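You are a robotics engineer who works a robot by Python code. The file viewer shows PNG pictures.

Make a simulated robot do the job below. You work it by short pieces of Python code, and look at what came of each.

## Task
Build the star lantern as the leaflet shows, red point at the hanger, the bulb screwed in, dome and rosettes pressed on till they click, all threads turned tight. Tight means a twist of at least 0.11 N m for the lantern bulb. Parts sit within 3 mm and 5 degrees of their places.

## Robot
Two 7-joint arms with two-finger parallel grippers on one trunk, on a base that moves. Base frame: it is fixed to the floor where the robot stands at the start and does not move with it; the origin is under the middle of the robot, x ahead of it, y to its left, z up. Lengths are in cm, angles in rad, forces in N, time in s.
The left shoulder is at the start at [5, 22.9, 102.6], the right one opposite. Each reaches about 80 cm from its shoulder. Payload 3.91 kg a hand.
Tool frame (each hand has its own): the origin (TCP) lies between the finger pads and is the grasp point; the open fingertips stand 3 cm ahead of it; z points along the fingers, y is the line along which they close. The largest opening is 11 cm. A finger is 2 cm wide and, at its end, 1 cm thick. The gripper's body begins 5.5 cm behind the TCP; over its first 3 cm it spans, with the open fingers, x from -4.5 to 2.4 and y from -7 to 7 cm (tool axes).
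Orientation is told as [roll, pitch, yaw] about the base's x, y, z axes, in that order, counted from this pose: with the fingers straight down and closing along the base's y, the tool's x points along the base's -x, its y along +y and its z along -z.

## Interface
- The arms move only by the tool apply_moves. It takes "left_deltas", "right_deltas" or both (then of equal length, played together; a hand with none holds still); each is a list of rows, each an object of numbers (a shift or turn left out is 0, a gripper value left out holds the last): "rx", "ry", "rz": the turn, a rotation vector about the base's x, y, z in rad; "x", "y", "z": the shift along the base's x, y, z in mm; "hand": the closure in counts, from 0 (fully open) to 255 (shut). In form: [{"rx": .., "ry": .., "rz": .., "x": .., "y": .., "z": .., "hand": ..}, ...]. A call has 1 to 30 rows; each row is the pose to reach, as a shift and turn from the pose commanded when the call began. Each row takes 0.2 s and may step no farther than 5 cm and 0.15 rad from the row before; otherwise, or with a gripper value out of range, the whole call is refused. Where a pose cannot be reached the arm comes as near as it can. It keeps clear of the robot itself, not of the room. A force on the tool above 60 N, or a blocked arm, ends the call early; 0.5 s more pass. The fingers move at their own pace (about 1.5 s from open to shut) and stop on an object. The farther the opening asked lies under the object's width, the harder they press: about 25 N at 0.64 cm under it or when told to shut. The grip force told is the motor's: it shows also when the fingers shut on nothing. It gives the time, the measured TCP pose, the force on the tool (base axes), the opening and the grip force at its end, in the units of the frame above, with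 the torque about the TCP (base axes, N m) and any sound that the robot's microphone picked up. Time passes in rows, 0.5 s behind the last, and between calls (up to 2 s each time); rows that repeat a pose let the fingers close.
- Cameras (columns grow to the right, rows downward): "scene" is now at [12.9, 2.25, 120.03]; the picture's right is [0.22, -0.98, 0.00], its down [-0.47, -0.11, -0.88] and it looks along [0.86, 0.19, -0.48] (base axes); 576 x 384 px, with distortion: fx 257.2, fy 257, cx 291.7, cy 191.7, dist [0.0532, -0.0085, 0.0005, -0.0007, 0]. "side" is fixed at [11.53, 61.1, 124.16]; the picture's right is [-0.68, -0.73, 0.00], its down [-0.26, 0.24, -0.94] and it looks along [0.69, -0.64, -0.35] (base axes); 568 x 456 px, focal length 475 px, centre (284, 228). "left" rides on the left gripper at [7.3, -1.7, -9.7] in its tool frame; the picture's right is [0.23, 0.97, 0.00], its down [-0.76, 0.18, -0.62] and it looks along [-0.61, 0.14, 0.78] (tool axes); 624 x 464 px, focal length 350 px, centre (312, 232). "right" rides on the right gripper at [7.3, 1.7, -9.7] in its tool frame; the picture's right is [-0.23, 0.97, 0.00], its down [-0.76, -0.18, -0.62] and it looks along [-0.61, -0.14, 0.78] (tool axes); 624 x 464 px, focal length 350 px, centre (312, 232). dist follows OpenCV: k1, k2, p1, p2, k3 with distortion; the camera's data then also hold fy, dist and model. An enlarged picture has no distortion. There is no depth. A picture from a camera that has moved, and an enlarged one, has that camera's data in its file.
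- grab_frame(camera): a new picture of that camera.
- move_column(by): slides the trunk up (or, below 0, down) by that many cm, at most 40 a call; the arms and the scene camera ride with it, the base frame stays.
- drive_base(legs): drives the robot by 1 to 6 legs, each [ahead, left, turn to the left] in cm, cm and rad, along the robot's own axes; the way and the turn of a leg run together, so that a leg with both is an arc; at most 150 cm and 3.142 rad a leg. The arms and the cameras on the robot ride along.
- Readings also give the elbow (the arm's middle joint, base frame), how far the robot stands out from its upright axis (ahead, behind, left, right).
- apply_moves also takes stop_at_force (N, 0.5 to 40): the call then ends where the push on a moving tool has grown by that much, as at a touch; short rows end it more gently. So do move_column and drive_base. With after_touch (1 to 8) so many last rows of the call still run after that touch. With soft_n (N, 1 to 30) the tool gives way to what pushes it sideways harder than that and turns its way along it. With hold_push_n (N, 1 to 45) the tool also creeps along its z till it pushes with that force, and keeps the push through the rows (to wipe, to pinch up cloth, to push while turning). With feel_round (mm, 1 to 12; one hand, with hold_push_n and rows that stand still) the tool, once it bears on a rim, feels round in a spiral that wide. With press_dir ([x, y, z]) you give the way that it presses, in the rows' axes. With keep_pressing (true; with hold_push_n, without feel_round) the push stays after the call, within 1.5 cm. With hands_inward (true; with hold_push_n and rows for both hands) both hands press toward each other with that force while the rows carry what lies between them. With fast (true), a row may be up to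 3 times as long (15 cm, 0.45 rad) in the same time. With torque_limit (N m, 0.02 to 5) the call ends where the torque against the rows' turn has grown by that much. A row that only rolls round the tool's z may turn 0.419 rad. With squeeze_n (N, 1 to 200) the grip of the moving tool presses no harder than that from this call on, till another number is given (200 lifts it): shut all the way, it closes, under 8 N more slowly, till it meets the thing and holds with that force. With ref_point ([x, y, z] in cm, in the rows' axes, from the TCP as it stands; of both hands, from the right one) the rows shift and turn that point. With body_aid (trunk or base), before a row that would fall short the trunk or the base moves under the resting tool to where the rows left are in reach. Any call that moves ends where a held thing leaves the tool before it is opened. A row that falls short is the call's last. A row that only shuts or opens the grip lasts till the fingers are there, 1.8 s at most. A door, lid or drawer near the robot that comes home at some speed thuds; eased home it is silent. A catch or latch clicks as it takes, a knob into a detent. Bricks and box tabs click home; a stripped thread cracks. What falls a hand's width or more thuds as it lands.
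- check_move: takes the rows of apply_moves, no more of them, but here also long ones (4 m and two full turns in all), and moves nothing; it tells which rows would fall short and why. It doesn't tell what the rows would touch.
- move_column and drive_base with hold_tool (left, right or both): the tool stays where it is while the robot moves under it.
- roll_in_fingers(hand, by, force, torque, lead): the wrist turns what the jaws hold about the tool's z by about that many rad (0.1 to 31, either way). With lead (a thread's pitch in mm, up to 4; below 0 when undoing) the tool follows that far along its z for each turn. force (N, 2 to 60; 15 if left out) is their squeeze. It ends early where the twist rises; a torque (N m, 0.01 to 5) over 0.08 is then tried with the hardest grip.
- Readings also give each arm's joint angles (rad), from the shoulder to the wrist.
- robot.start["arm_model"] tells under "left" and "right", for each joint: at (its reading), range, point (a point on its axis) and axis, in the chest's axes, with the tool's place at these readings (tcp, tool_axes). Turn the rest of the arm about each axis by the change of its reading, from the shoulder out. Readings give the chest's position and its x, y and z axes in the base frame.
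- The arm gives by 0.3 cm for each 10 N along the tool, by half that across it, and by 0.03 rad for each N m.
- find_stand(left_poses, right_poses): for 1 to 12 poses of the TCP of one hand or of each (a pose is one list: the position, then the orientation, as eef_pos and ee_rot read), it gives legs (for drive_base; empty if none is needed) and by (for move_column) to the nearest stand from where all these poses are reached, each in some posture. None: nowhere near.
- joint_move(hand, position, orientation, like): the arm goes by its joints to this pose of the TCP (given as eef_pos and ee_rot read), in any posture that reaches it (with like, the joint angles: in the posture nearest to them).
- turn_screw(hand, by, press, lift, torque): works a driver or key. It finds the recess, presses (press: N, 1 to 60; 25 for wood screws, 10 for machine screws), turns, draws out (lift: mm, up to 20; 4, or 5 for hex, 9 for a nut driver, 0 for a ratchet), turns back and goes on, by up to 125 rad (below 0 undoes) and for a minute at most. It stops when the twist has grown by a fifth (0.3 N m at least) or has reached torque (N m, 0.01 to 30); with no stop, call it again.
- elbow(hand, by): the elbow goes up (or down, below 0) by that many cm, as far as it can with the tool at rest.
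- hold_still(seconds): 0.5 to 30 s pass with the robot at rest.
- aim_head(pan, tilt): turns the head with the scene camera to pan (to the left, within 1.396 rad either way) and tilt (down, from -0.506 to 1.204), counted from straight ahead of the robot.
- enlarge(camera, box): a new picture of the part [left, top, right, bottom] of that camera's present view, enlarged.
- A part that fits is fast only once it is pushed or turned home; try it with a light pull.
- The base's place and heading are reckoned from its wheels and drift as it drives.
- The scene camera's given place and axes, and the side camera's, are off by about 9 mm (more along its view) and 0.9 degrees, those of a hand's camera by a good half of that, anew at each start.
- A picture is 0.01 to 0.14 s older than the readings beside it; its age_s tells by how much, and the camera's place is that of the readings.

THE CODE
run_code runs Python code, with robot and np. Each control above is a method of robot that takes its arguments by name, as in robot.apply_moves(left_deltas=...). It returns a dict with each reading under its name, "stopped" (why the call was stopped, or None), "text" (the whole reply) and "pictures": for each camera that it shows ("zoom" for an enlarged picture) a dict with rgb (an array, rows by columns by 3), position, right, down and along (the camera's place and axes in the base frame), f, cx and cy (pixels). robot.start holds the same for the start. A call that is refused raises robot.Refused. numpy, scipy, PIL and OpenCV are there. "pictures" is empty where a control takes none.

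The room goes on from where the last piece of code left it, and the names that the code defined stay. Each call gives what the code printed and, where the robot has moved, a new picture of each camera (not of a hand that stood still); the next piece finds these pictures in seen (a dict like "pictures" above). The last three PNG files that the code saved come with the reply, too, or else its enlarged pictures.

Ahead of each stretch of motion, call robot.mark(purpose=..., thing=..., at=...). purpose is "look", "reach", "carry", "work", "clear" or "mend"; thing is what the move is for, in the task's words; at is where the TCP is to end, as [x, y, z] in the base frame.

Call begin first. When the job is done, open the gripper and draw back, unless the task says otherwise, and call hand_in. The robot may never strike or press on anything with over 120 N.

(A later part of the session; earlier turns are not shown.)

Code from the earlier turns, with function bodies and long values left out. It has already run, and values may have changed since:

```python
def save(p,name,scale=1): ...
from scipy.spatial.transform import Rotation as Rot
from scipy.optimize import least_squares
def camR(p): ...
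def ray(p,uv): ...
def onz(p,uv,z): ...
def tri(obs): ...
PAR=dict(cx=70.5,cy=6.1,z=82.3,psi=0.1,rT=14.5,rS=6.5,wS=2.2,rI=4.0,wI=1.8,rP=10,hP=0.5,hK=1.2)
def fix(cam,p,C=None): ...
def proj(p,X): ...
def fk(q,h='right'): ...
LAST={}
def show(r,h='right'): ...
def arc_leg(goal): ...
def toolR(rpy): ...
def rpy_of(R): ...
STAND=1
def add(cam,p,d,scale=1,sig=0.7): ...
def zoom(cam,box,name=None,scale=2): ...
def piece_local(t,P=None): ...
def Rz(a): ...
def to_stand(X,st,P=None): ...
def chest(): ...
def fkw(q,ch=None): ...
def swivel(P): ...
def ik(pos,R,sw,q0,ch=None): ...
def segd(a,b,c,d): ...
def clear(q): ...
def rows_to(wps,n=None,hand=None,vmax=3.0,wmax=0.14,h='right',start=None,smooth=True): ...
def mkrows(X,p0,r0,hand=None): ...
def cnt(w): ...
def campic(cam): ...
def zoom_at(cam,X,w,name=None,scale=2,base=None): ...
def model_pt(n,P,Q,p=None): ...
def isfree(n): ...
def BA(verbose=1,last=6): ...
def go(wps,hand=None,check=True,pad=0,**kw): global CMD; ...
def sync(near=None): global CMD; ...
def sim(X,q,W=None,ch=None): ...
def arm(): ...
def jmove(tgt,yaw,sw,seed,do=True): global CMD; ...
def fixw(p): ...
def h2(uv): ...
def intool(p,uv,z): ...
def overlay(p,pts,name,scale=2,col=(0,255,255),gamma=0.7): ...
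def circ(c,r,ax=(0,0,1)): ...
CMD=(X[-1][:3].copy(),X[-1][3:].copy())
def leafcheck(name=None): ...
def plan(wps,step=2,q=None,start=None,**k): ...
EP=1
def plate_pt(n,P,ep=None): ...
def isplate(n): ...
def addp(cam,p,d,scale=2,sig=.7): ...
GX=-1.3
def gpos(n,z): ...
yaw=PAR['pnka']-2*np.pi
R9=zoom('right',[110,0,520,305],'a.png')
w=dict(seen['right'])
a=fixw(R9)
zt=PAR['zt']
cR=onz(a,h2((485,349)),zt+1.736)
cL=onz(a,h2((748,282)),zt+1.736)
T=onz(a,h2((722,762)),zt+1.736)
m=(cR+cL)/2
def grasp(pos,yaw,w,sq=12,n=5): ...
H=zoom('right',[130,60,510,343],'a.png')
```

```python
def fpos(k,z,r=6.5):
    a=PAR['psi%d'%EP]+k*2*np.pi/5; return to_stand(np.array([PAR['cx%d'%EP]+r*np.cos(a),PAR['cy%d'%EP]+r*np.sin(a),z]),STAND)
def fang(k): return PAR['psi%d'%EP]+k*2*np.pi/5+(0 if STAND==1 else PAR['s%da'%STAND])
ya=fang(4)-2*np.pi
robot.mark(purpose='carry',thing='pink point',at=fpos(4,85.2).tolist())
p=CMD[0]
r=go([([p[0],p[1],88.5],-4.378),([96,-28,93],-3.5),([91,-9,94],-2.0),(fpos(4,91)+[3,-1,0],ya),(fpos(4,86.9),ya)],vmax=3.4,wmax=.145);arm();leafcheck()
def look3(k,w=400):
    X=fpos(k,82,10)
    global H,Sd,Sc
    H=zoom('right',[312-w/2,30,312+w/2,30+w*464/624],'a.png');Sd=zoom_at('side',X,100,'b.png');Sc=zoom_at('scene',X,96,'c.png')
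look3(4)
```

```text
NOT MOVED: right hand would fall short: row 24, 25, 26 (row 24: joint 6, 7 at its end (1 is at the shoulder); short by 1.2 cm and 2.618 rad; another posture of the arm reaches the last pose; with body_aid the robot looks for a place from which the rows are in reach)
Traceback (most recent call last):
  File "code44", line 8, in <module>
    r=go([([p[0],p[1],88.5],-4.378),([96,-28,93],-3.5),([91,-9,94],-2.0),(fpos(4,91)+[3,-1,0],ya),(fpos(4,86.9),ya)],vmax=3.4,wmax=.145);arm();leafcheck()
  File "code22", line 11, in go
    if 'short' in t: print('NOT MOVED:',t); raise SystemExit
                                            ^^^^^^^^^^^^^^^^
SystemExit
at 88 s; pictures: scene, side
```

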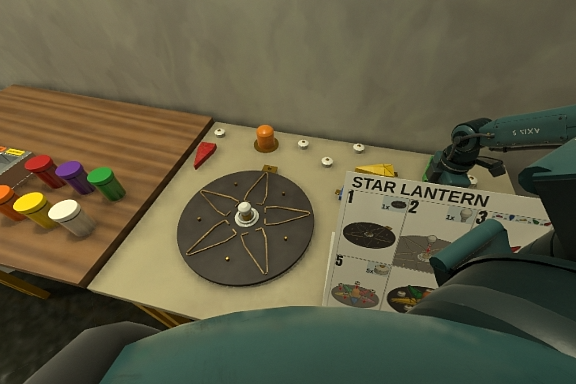

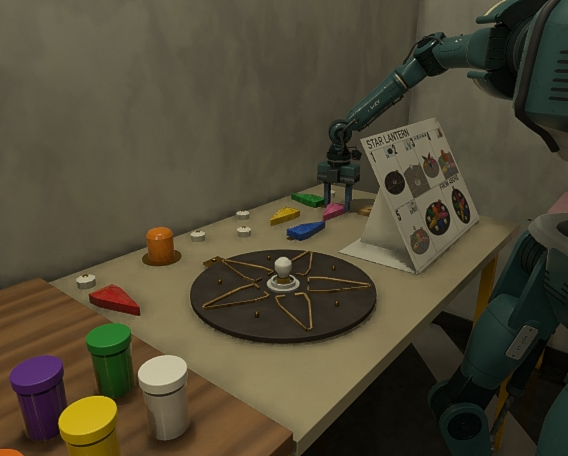

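```python
def mkrows(X,p0,r0,hand=None):
    rows=[];prev=np.zeros(3)
    for i,x in enumerate(X):
        rv=Rot.from_matrix(toolR(x[3:])@toolR(r0).T).as_rotvec(); d=(x[:3]-p0)*10
        n=np.linalg.norm(rv)
        if n>1e-6:
            alt=rv*(1-2*np.pi/n)
            if np.linalg.norm(alt-prev)<np.linalg.norm(rv-prev): rv=alt
        prev=rv
        row=dict(x=float(d[0]),y=float(d[1]),z=float(d[2]),rx=float(rv[0]),ry=float(rv[1]),rz=float(rv[2]))
        if hand is not None: row['hand']=float(hand if np.isscalar(hand) else hand[min(i,len(hand)-1)])
        rows.append(row)
    return rows
def look3(k,w=400):
    X=fpos(k,82,10)
    global H,Sd,Sc
    H=zoom('right',[312-w/2,30,312+w/2,30+w*464/624],'a.png');Sd=zoom_at('side',X,100,'b.png');Sc=zoom_at('scene',X,96,'c.png')
r=go([([p[0],p[1],88.5],-4.378),([96,-28,93],-3.5),([91,-9,94],-2.0),(fpos(4,91)+[3,-1,0],ya),(fpos(4,86.9),ya)],vmax=3.4,wmax=.145);arm();leafcheck()
look3(4)
```

```text
t 93.9 stopped None | pos [74.02, 1.25, 86.79] rot [0.002, 0.004, -1.104] F [-0.2, -0.3, -0.5] T [0.02, 0.04, 0.0] open 4.93 grip 11.8
   q [1.449, 0.677, -1.974, 1.623, -1.707, 1.094, -0.089] elbow [81.79, -24.41, 119.76] base [31.47, -25.2, 0.949] chest [31.25, -24.93, 123.6]
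   >> right joints allow a turn about the tool's z of: [3.142, -2.793]
   >> stops so far: 2
swivel 1.29 clear [14.3  9.2 16.4]
leaflet shift px (15 px = 1 cm) [(0, 0, 1.0), (0, 0, 1.0), (0, 0, 1.0)]
at 94 s; pictures: scene, right, side, a.png, b.png, c.png
```

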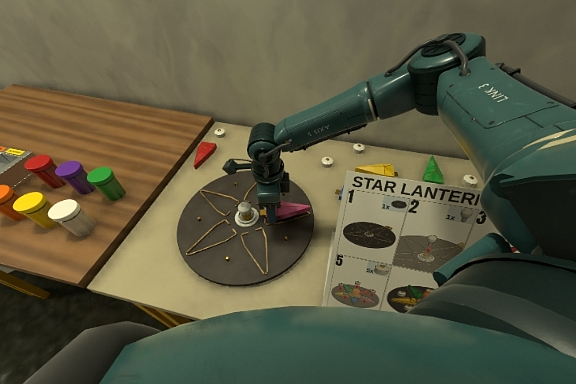

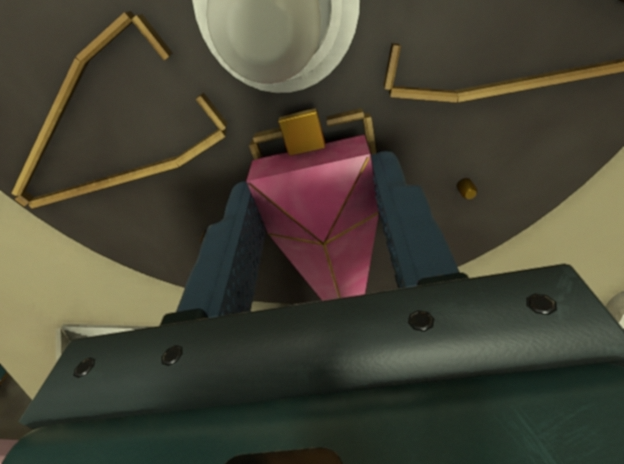

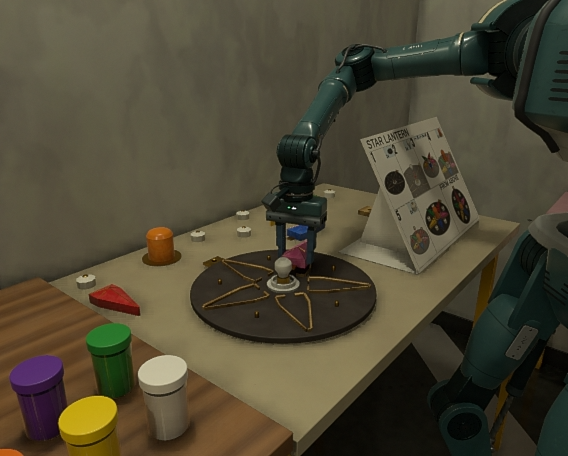

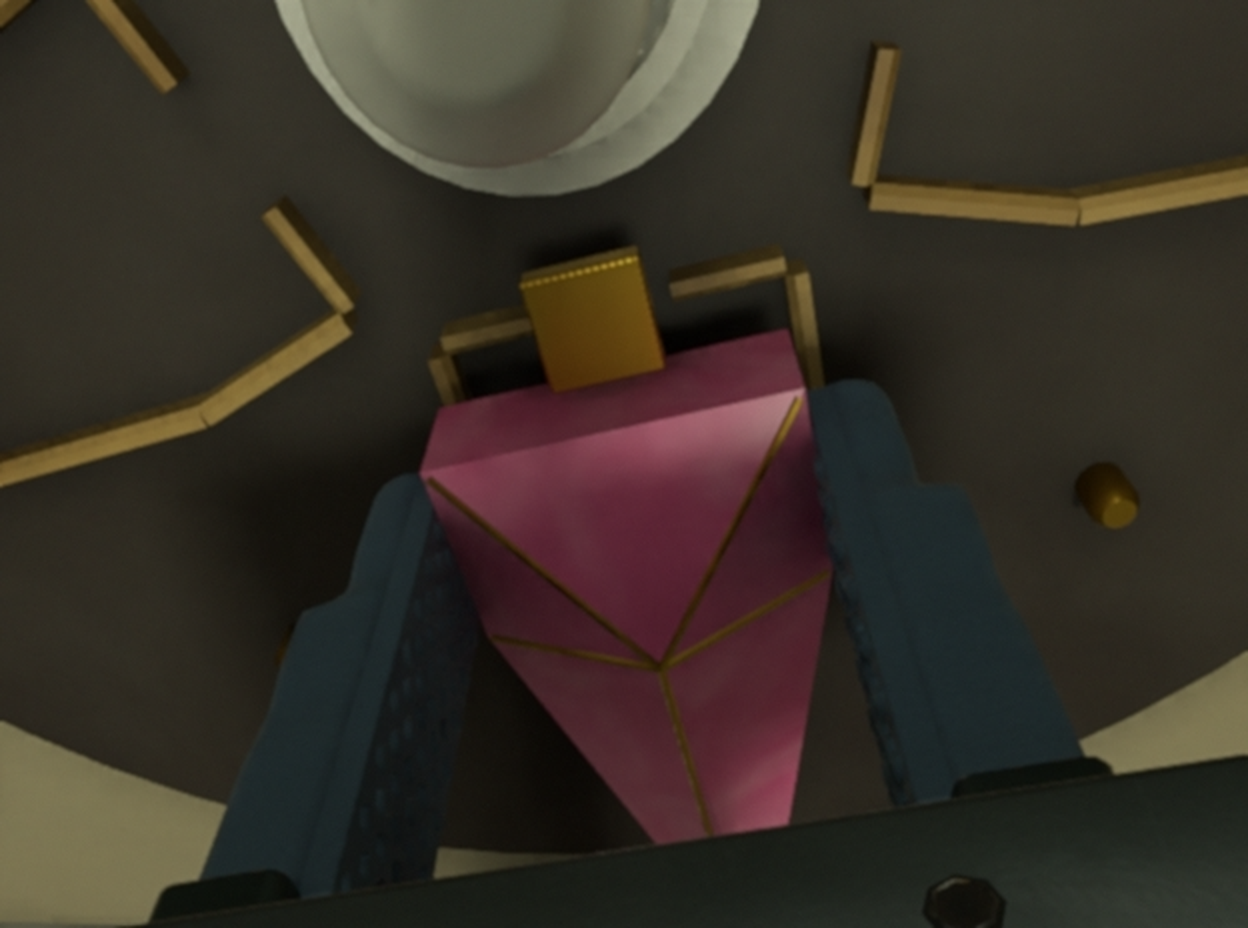

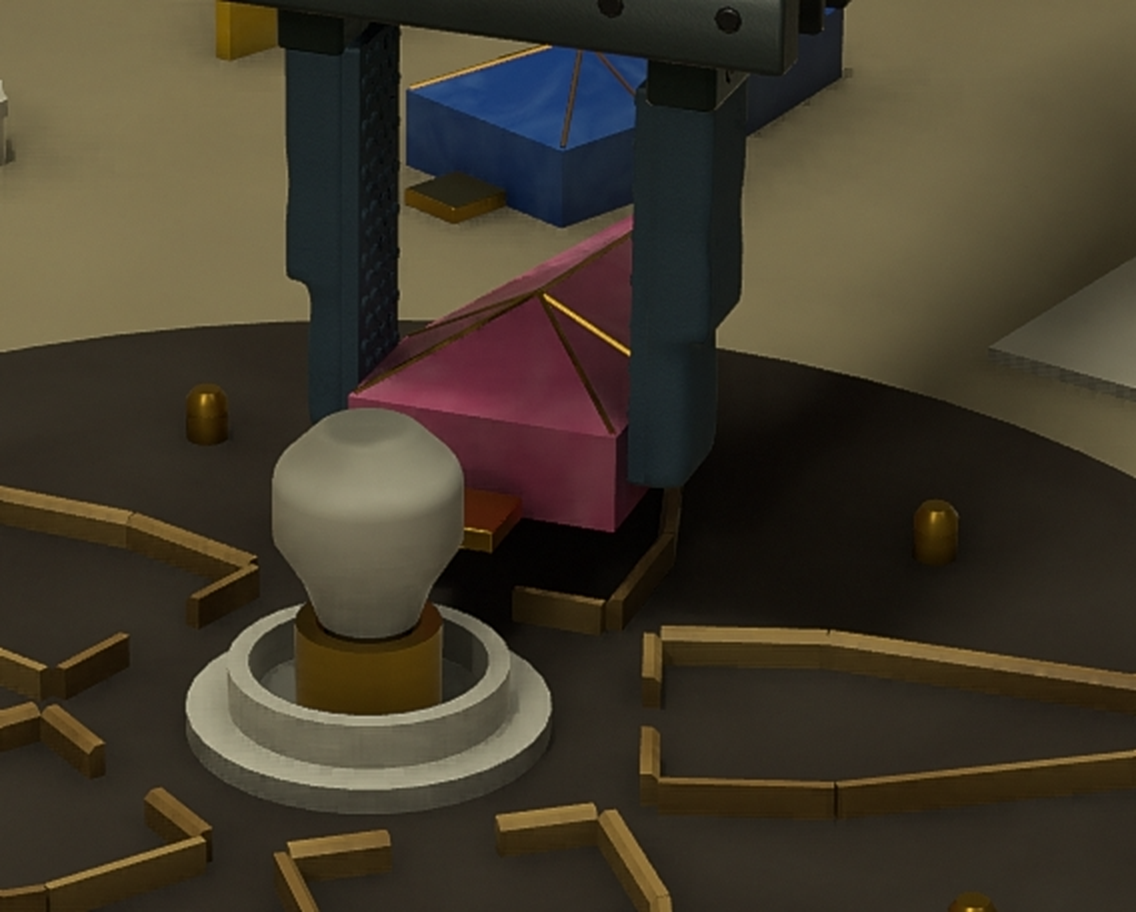

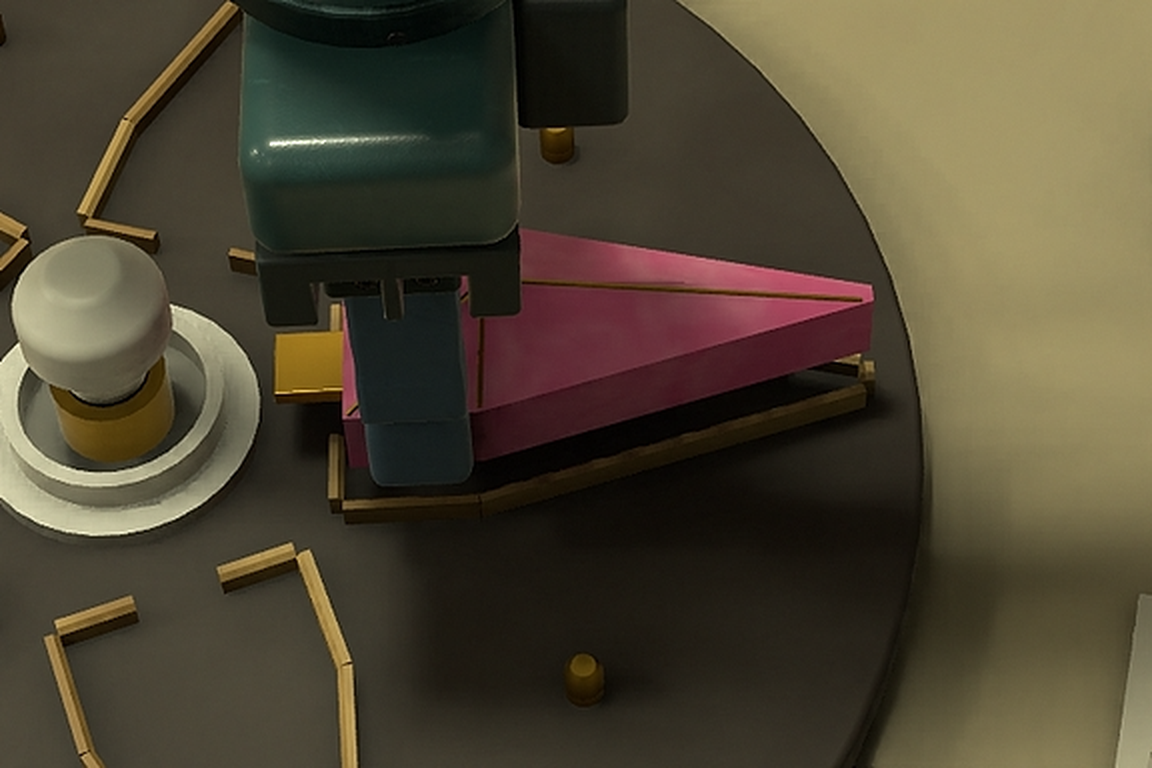

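```python
def plw(n): return to_stand(plate_pt(n,PAR,EP),STAND)
def relfit(k,views,local=piece_local,target=None,yaw=None,tiltsig=.03):
    """views: (pic, plate picks, part picks) in 2x pixels. gives the part's pose relative to its place"""
    zp=PAR['z']-0.45
    O=fpos(k,zp,7.87) if target is None else np.array(target); a=fang(k) if yaw is None else yaw
    cams=[fixw(v[0]) for v in views]
    def f(x,det=False):
        out=[];R=Rot.from_rotvec(x[3:6]).as_matrix()@Rz(a)
        for i,(v,q) in enumerate(zip(views,cams)):
            e=x[6+6*i:12+6*i]; q2=fix('c',q,{'c':e}); out.append(e/np.array([.15,.15,.15,.003,.003,.003]))
            ns=list(v[1])+list(v[2]); X=np.array([plw(n) for n in v[1]]+[O+x[:3]+R@local(n) for n in v[2]])
            d=proj(q2,X)-h2(list(v[1].values())+list(v[2].values())); z=d.ravel()/.9; out.append(z/(1+(z/2.5)**2)**.25)
            if det: m=np.linalg.norm(d,axis=1);print(v[0]['cam'],'rms %.2f'%np.sqrt((m**2).mean()),'worst',ns[m.argmax()],'%.1f'%m.max(),e[:3],e[3:]*1000)
        out.append(x[3:6]/[tiltsig,tiltsig,.05])
        return np.concatenate(out)
    x0=np.zeros(6+6*len(views));x0[2]=1.5
    s=least_squares(f,x0,x_scale='jac');f(s.x,True);sd=np.sqrt(np.diag(np.linalg.pinv(s.jac.T@s.jac)))
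    print('offset',s.x[:3],'rot',s.x[3:6],'sd',sd[:6],'| along,across',(s.x[:3]@Rz(a))[:2],'roll,pitch',(s.x[3:6]@Rz(a))[:2])
    return s.x[:3],s.x[3:6],O
off,rot,O=relfit(4,[(H,dict(IL4=(796,264),IR4=(433,349),IR0=(859,198),SR0=(1079,211),IL3=(354,319),SL3=(202,415),P4=(1119,511)),dict(cL=(806,389),cR=(421,474),cLb=(788,331),cRb=(441,408),A=(662,667),sL=(832,572),sR=(489,637))),
(Sd,dict(SR0=(131,516),IR0=(258,561),IR4=(613,604),IL3=(652,632),SL3=(829,635),IR3=(650,779),SR3=(835,785),IL2=(606,808),IR2=(281,849),P4=(206,389),P3=(936,506)),dict(cL=(349,396),cR=(615,435),cRb=(614,531),A=(539,291))),
(Sc,dict(T4=(868,370),SR4=(481,496),IR4=(334,506),IL3=(302,547),SL3=(346,663),IR3=(49,628),SR0=(127,121),IR0=(81,221),P3=(584,663)),dict(T=(874,293),Tb=(870,340),cR=(344,419),cRb=(351,467)))])
print(CMD)
```

```text
right rms 0.96 worst IR0 1.7 [ 0.06  -0.022  0.1  ] [0.036 0.324 0.626]
side rms 0.74 worst cR 1.6 [-0.057 -0.029  0.052] [-0.528  0.47  -0.429]
scene rms 44.43 worst IR0 114.1 [-0.09  -0.039  0.13 ] [-1.391  1.085  1.247]
offset [ 0.001 -0.215  1.685] rot [ 0.003  0.002 -0.001] sd [0.016 0.02  0.023 0.007 0.005 0.004] | along,across [ 0.192 -0.097] roll,pitch [-0.     0.003]
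(array([73.79 ,  1.714, 86.9  ]), array([ 0. ,  0. , -1.1]))
at 94 s; pictures: none, as the robot has not moved
```

```python
off,rot,O=relfit(4,[(H,dict(IL4=(796,264),IR4=(433,349),IR0=(859,198),SR0=(1079,211),IL3=(354,319),SL3=(202,415),P4=(1119,511)),dict(cL=(806,389),cR=(421,474),cLb=(788,331),cRb=(441,408),A=(662,667),sL=(832,572),sR=(489,637))),
(Sd,dict(SR0=(131,516),IR0=(258,561),IR4=(613,604),IL3=(652,632),SL3=(829,635),IR3=(650,779),SR3=(835,785),IL2=(606,808),IR2=(281,849),P4=(206,389),P3=(936,506)),dict(cL=(349,396),cR=(615,435),cRb=(614,531),A=(539,291))),
(Sc,dict(T4=(868,370),SR4=(481,496),IR4=(334,506),IL3=(302,547),SL3=(346,663),IR3=(49,628),SL0=(127,121),IL0=(81,221),P3=(584,663)),dict(T=(874,293),Tb=(870,340),cR=(344,419),cRb=(351,467)))])
g=robot.grab_frame(camera='right');print(g.keys(),g['pictures']['right']['position'],H['position'],(H['position']-H['tp'])@H['tR'])
```

```text
right rms 0.95 worst IR0 1.7 [ 0.061 -0.025  0.095] [-0.188  0.258  0.572]
side rms 0.72 worst cR 1.5 [-0.058 -0.026  0.042] [-0.473  0.448 -0.555]
scene rms 0.77 worst IR4 1.3 [-0.006  0.053 -0.002] [ 0.562 -0.27   1.358]
offset [ 0.001 -0.211  1.701] rot [ 0.     0.001 -0.001] sd [0.016 0.02  0.023 0.007 0.005 0.004] | along,across [ 0.188 -0.095] roll,pitch [-0.001  0.001]
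dict_keys(['stopped', 'text', 'taken', 'pictures']) [72.07  8.63 96.67] [72.07  8.63 96.67] [ 7.507  1.6   -9.847]
at 94 s; pictures: none, as the robot has not moved
```

```python
def setdown(off,rot,O,extra=0.12,force=3,tilt=False):
    global CMD
    rv=-np.array(rot)*([1,1,1] if tilt else [0,0,1]); Rc=Rot.from_rotvec(rv).as_matrix(); tp=np.array(LAST['right_eef_pos']); c=O+off
    sh=c+Rc@(tp-c)-tp-np.array([off[0],off[1],0]); Hh=off[2]+extra
    zs=[.2*(Hh-.8),.6*(Hh-.8)]+list(np.linspace(Hh-.8,Hh,5))
    rows=[]
    for i,z in enumerate(zs):
        s_=min(1,(i+1)/1.5); rows.append(dict(x=float(sh[0]*10*s_),y=float(sh[1]*10*s_),z=float((sh[2]*s_-z)*10),rx=float(rv[0]*s_),ry=float(rv[1]*s_),rz=float(rv[2]*s_)))
    r=robot.apply_moves(right_deltas=rows,stop_at_force=force);show(r)
    y=CMD[1][2]+rv[2]; e=rpy_of(Rc@toolR(CMD[1]));e[2]=y
    CMD=(np.array(LAST['right_eef_pos']),e)
    print('moved',np.array(LAST['right_eef_pos'])-tp)
setdown(off,rot,O);look3(4)
```

```text
t 95.5 stopped stopped in row 6 (right hand): the force on the tool changed by as much as was asked; the commanded pose now lies on the row's line, as far along as the tool got | pos [73.97, 1.77, 85.69] rot [0.001, 0.002, -1.104] F [0.0, -0.6, 0.2] T [0.02, 0.04, 0.01] open 4.93 grip 11.6
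   q [1.435, 0.642, -1.995, 1.573, -1.698, 1.065, -0.101] elbow [81.62, -23.51, 119.18] base [31.47, -25.2, 0.949] chest [31.1, -24.94, 123.7]
   >> right joints allow a turn about the tool's z of: [3.142, -2.793]
   >> stops so far: 2
   >> stopped in row 6 (right hand): the force on the tool changed by as much as was asked; the commanded pose now lies on the row's line, as far along as the tool got
moved [-0.05  0.52 -1.1 ]
at 96 s; pictures: scene, right, side, a.png, b.png, c.png
```

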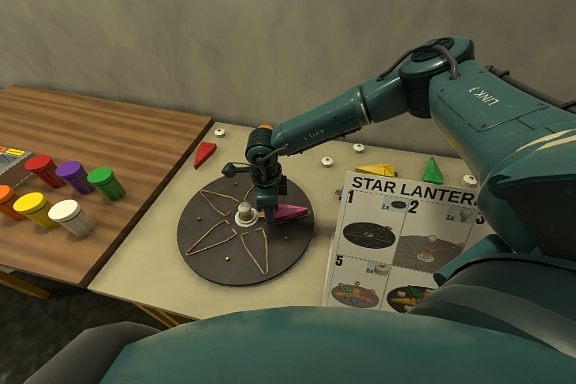

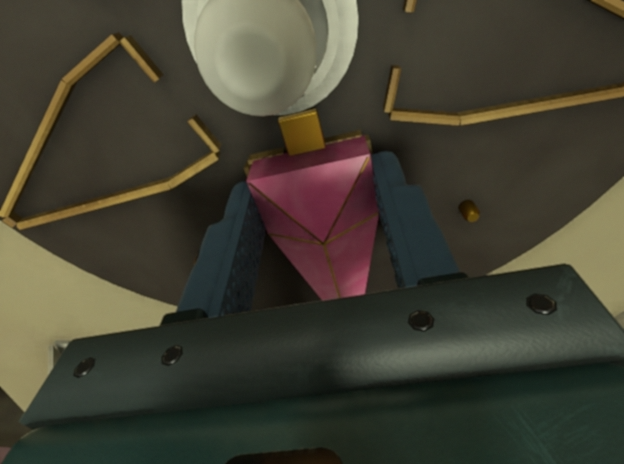

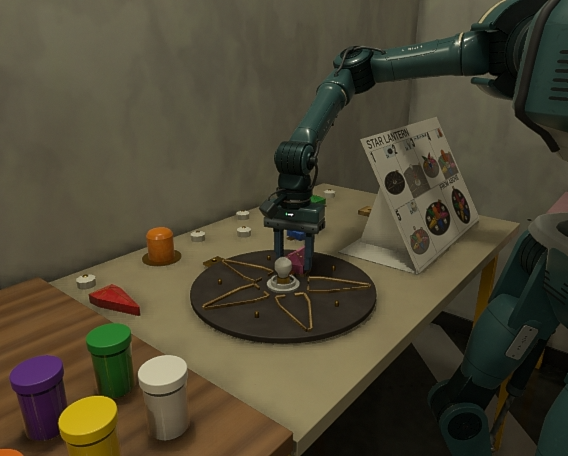

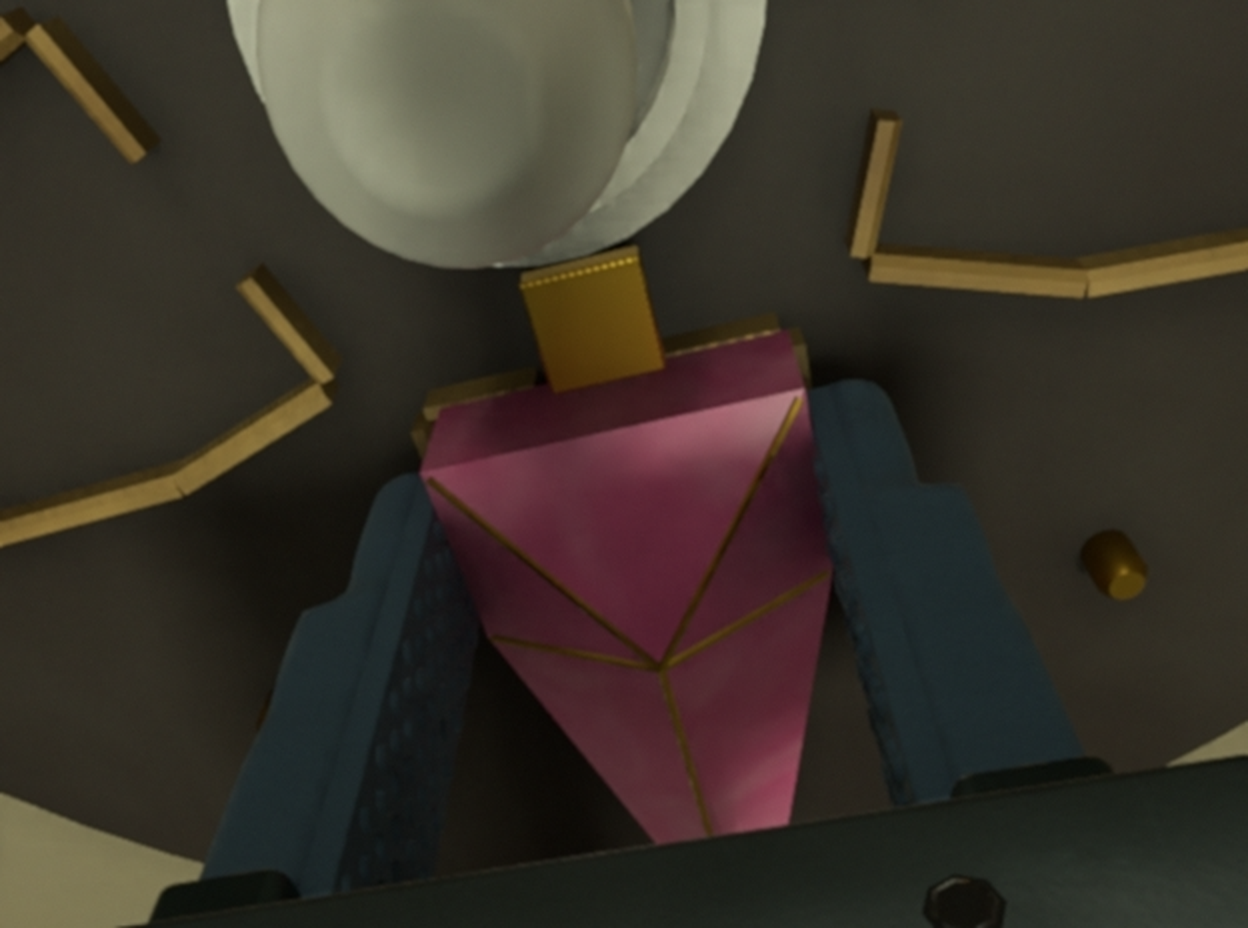

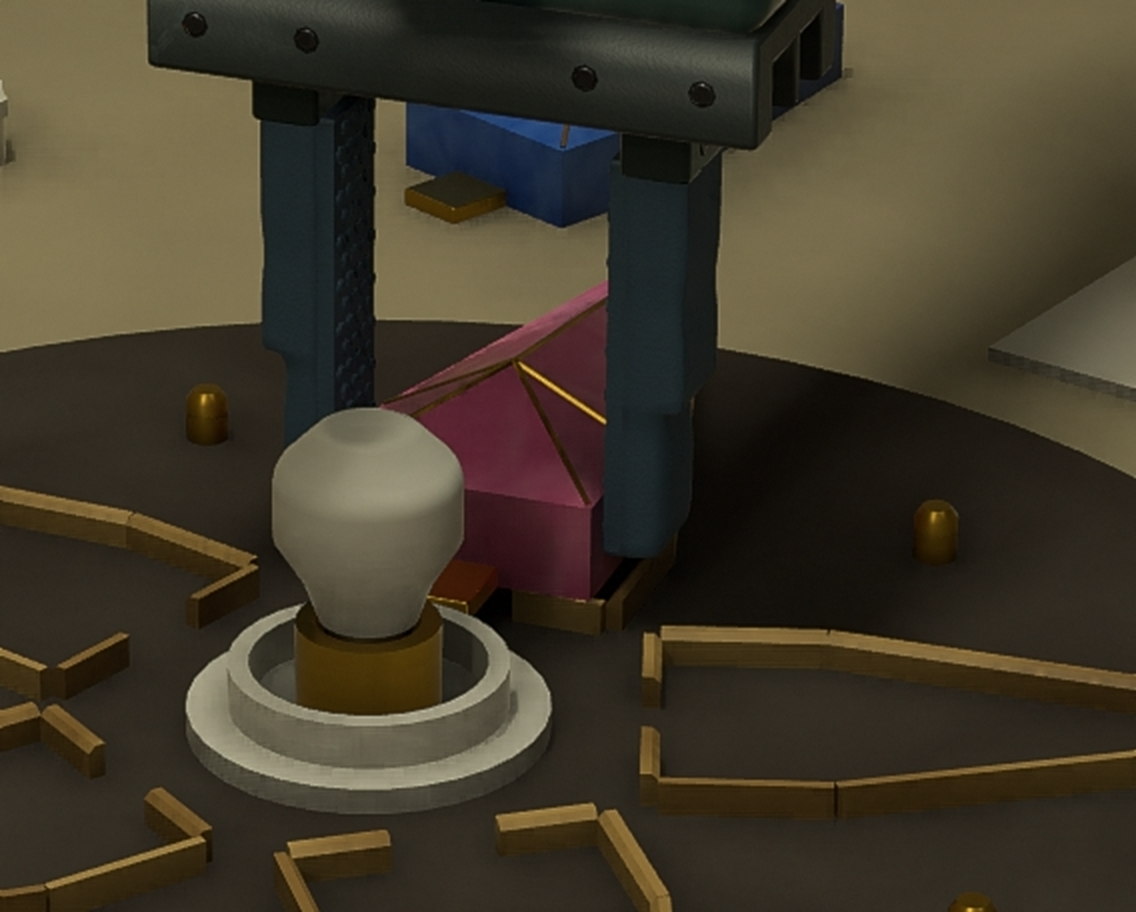

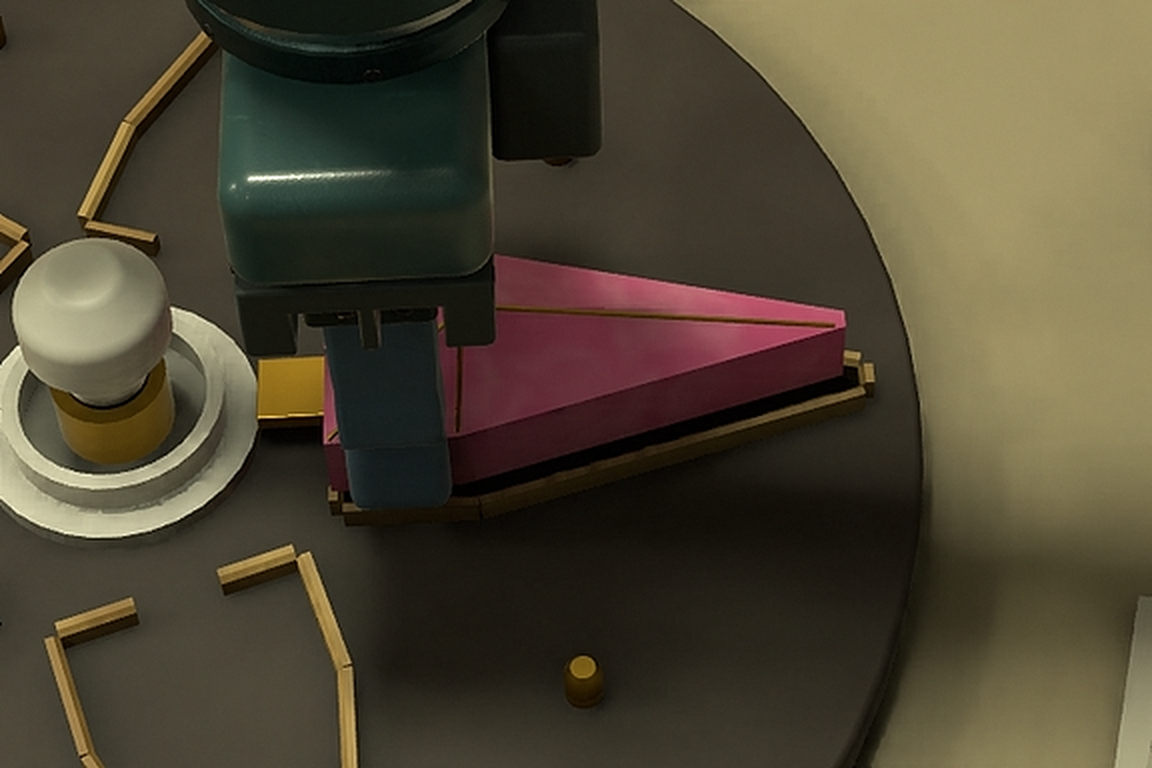

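```python
off,rot,O=relfit(4,[(H,dict(IR0=(857,271),SR0=(1087,283),IL3=(333,385),SL3=(179,484),P4=(1127,580)),dict(cL=(806,389),cR=(421,474),cLb=(788,331),cRb=(441,408),A=(662,667),sL=(832,572),sR=(489,637))),
(Sd,dict(SR0=(131,516),IR0=(258,561),IR4=(613,604),IL3=(652,632),SL3=(829,635),IR3=(650,779),SR3=(835,785),IL2=(606,808),IR2=(281,849),P4=(206,389),P3=(936,506)),dict(cR=(590,505),cRb=(590,599),A=(515,360))),
(Sc,dict(T4=(868,373),SR4=(481,499),IR4=(334,509),IL3=(302,549),SL3=(346,665),IR3=(49,630),SL0=(127,124),IL0=(81,223),P3=(584,666)),dict(T=(846,318),Tb=(842,367),cR=(323,443),cRb=(331,490)))])
print(H['position'],(H['position']-H['tp'])@H['tR'],LAST['chest axes'])
```

```text
right rms 1.23 worst IR0 3.5 [ 0.002  0.022 -0.103] [-1.168 -0.098 -0.107]
side rms 0.66 worst cRb 1.3 [-0.06  -0.019  0.013] [-0.332  0.448 -0.642]
scene rms 0.82 worst IR4 1.3 [ 0.002  0.063 -0.001] [ 0.844 -0.23   1.299]
offset [0.003 0.355 0.544] rot [ 0.     0.005 -0.002] sd [0.017 0.022 0.024 0.009 0.005 0.004] | along,across [-0.315  0.164] roll,pitch [-0.004  0.002]
[72.18  9.12 95.32] [ 7.388  1.719 -9.614] [[0.5804, 0.8143, 0.0], [-0.8143, 0.5804, 0.0], [0.0, 0.0, 1.0]]
at 96 s; pictures: none, as the robot has not moved
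```

```python
robot.mark(purpose='mend',thing='pink point',at=[73.95,1.45,85.15])
def nudge_down(dx,dy,dz,lift=0.06,rz=0.,force=3):
    global CMD
    tp=np.array(LAST['right_eef_pos'])
    rows=[dict(x=dx*7,y=dy*7,z=lift*10,rz=rz*.7),dict(x=dx*10,y=dy*10,z=lift*10,rz=rz)]+[dict(x=dx*10,y=dy*10,z=float(-z*10),rz=rz) for z in np.linspace(0,dz,max(2,int(dz/.17)+1))]
    r=robot.apply_moves(right_deltas=rows,stop_at_force=force);show(r)
    CMD=(np.array(LAST['right_eef_pos']),CMD[1]+[0,0,rz]);print('moved',CMD[0]-tp)
nudge_down(0,-.34,.68);look3(4)
```

```text
t 97.2 stopped None | pos [73.88, 1.59, 85.08] rot [0.004, 0.002, -1.106] F [2.5, 1.1, 0.7] T [0.04, -0.05, -0.01] open 4.93 grip 11.6
   q [1.424, 0.648, -2.0, 1.581, -1.716, 1.054, -0.087] elbow [81.47, -23.24, 118.96] base [31.47, -25.2, 0.949] chest [31.13, -24.93, 123.7]
   >> right joints allow a turn about the tool's z of: [3.142, -2.793]
   >> stops so far: 2
moved [-0.09 -0.18 -0.61]
at 97 s; pictures: scene, right, side, a.png, b.png, c.png
```

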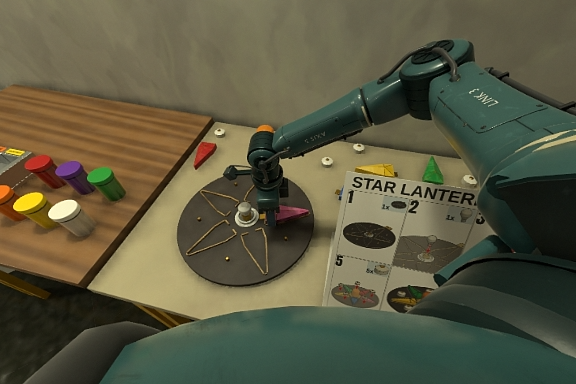

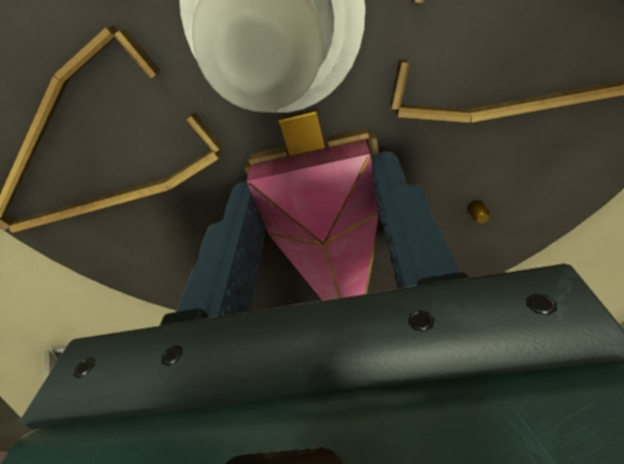

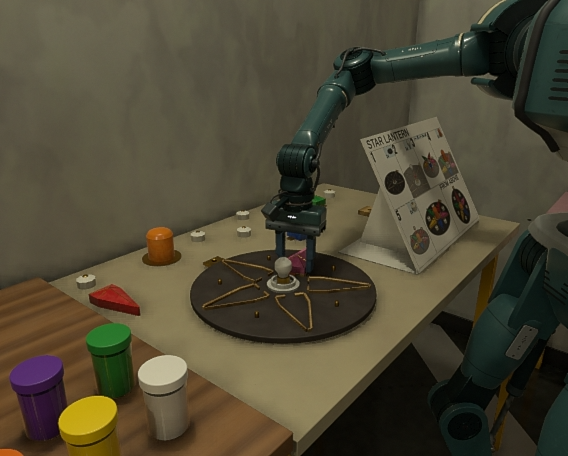

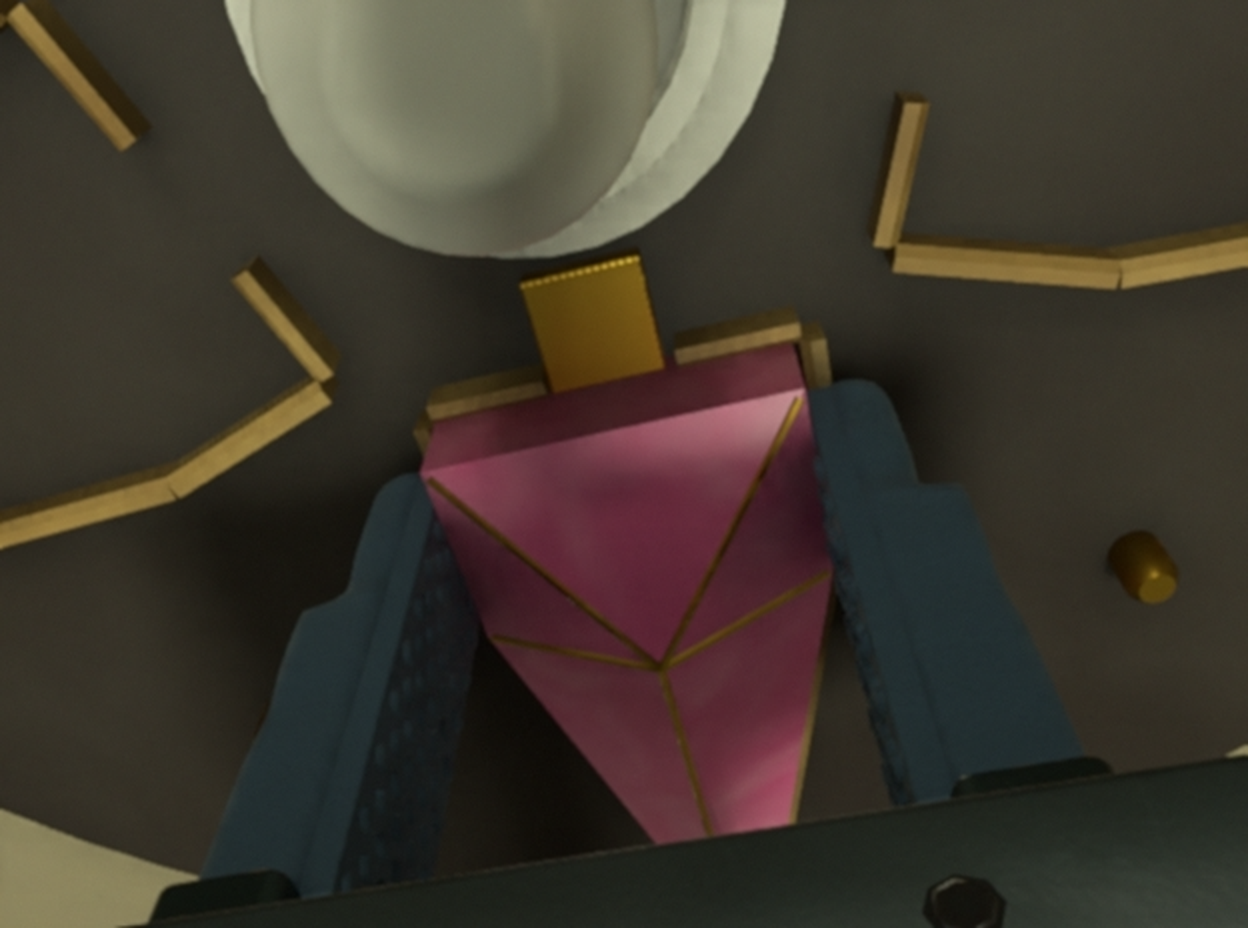

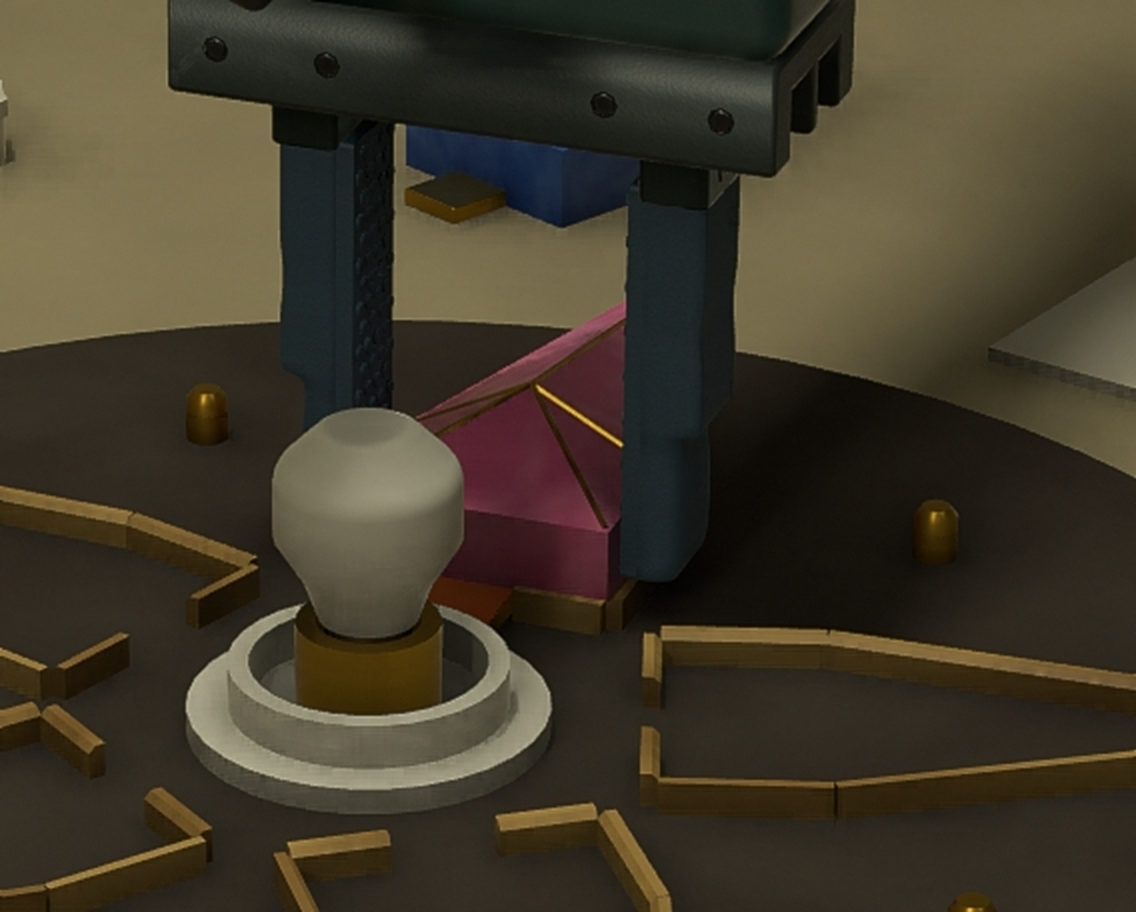

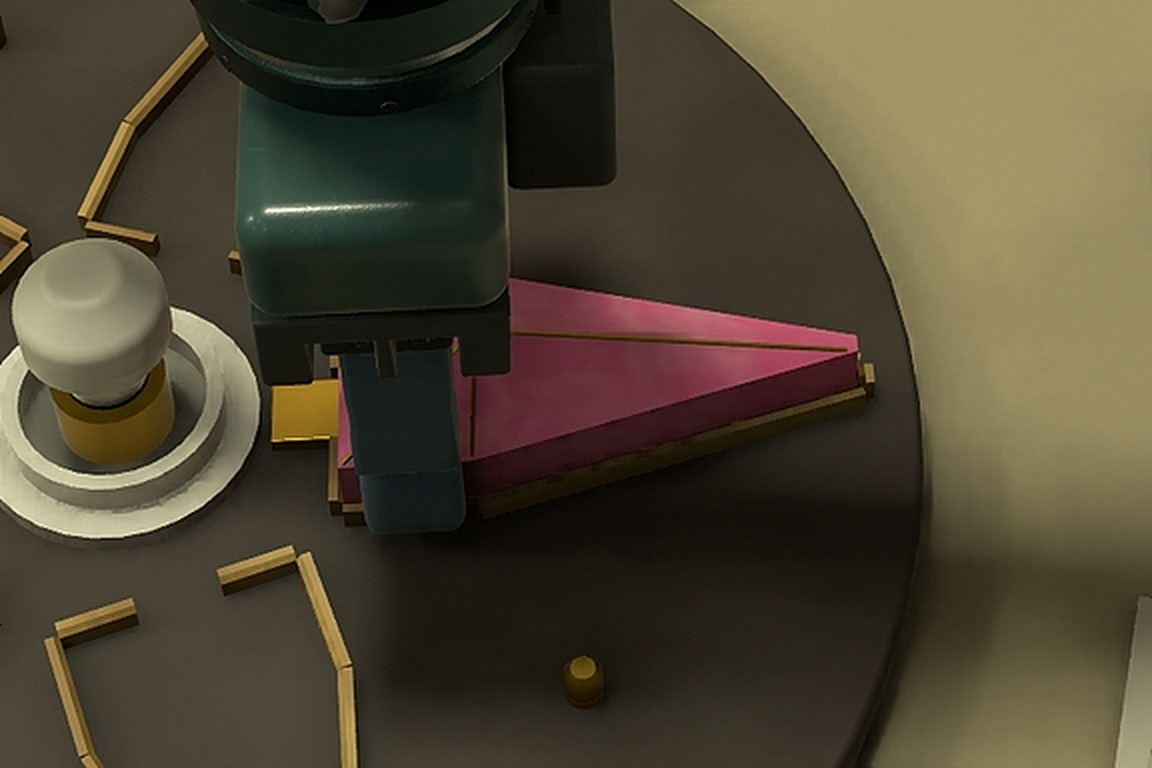

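```python
def rows_to(wps,n=None,vmax=3.4,wmax=0.145,start=None,smooth=True):
    p0,r0=start or CMD
    ps=[np.array(p0,float)];rs=[np.array(r0,float)]
    for p,r in wps:
        ps.append(np.array(p,float)); rs.append(np.array([0,0,r],float) if np.isscalar(r) else np.array(r,float))
    ps=np.array(ps);rs=np.array(rs)
    d=np.maximum(np.linalg.norm(np.diff(ps,axis=0),axis=1)/vmax,np.linalg.norm(np.diff(rs,axis=0),axis=1)/wmax)+1e-6
    T=np.r_[0,np.cumsum(d)]
    def prof(n): i=np.arange(n); return np.minimum(1,np.minimum((i+1)*.45,(n-i-.6)*.3))
    if n is None:
        n=1
        while prof(n).sum()<T[-1]: n+=1
    ts=np.r_[0,np.cumsum(prof(n))];ts*=T[-1]/ts[-1]
    X=np.array([np.interp(ts,T,c) for c in np.c_[ps,rs].T]).T
    if smooth and n>2: X[1:-1]=(X[:-2]+2*X[1:-1]+X[2:])/4
    return X[1:]
def go(wps,hand=None,check=True,pad=0,pre=0,shut=False,minclear=8,**kw):
    global CMD
    rk={k:kw.pop(k) for k in('n','vmax','wmax','smooth') if k in kw}
    X=rows_to(wps,**rk)
    if check:
        o=sim(X,LAST['right_joint angles']);cl=np.min([clear(q) for q,e in o],axis=0);print('rows',len(X),'sim clear',cl,'end q',o[-1][0].round(2))
        if cl.min()<minclear: print('NOT MOVED');raise SystemExit
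    if pre: X=np.r_[[np.r_[CMD[0],CMD[1]]]*pre,X]
    if shut: pad=1;hand=[hand]*len(X)+[255]
    if pad: X=np.r_[X,np.repeat(X[-1:],pad,0)]
    assert len(X)<=30,len(X)
    rows=mkrows(X,*CMD,hand=hand)
    if check:
        t=robot.check_move(right_deltas=rows)['text']
        if 'short' in t: print('NOT MOVED:',t); raise SystemExit
    r=robot.apply_moves(right_deltas=rows,**kw); show(r)
    if r['stopped'] or 'hold_push_n' in kw or 'soft_n' in kw: sync(X[-1][5])
    else: CMD=(X[-1][:3].copy(),X[-1][3:].copy())
    return r
CMD=(np.array([73.80,1.56,85.02]),np.array([0,0,-1.10]))
robot.mark(purpose='clear',thing='pink point',at=[73.8,1.56,90])
r=robot.apply_moves(right_deltas=[dict(hand=cnt(6.3))]);show(r)
robot.mark(purpose='reach',thing='blue point',at=gpos('blu',83.7).tolist())
p=CMD[0];yb=PAR['blua']
r=go([([p[0],p[1],89.5],-1.1),([80,-4,91.5],-1.3),(gpos('blu',89),yb),(gpos('blu',83.7),yb)],hand=cnt(6.6));arm();leafcheck()
H=zoom('right',[112,30,512,327],'a.png');zoom_at('scene',fpos(4,82,9),110,'b.png');
```

```text
t 97.8 stopped None | pos [73.88, 1.51, 85.02] rot [0.004, 0.004, -1.098] F [0.8, 0.5, 1.0] T [0.03, 0.02, 0.01] open 6.35 grip 0.1
   q [1.422, 0.646, -2.002, 1.581, -1.719, 1.052, -0.093] elbow [81.7, -23.43, 118.91] base [31.47, -25.2, 0.949] chest [31.12, -24.94, 123.7]
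   >> left_mean force: [-0.2, 0.13, -0.27]
   >> right_mean force: [0.75, 0.2, -0.2]
   >> right joints allow a turn about the tool's z of: [3.142, -2.793]
   >> stops so far: 2
rows 12 sim clear [14.5  9.3 13.2] end q [ 1.41  1.11 -2.05  1.52 -1.62  0.94 -0.19]
t 100.6 stopped None | pos [89.85, -14.12, 83.68] rot [-0.005, 0.001, -1.563] F [0.7, -0.3, 0.3] T [-0.01, -0.01, -0.02] open 6.65 grip 0.1
   q [1.4, 1.112, -2.037, 1.51, -1.616, 0.946, -0.197] elbow [83.55, -37.6, 120.08] base [31.47, -25.2, 0.949] chest [31.24, -25.01, 123.82]
   >> right joints allow a turn about the tool's z of: [3.142, -2.793]
   >> stops so far: 2
swivel 1.14 clear [14.7 12.9 17.8]
leaflet shift px (15 px = 1 cm) [(0, 0, 1.0), (0, 0, 0.98), (0, 0, 0.92)]
at 101 s; pictures: scene, right, side, a.png, b.png
```

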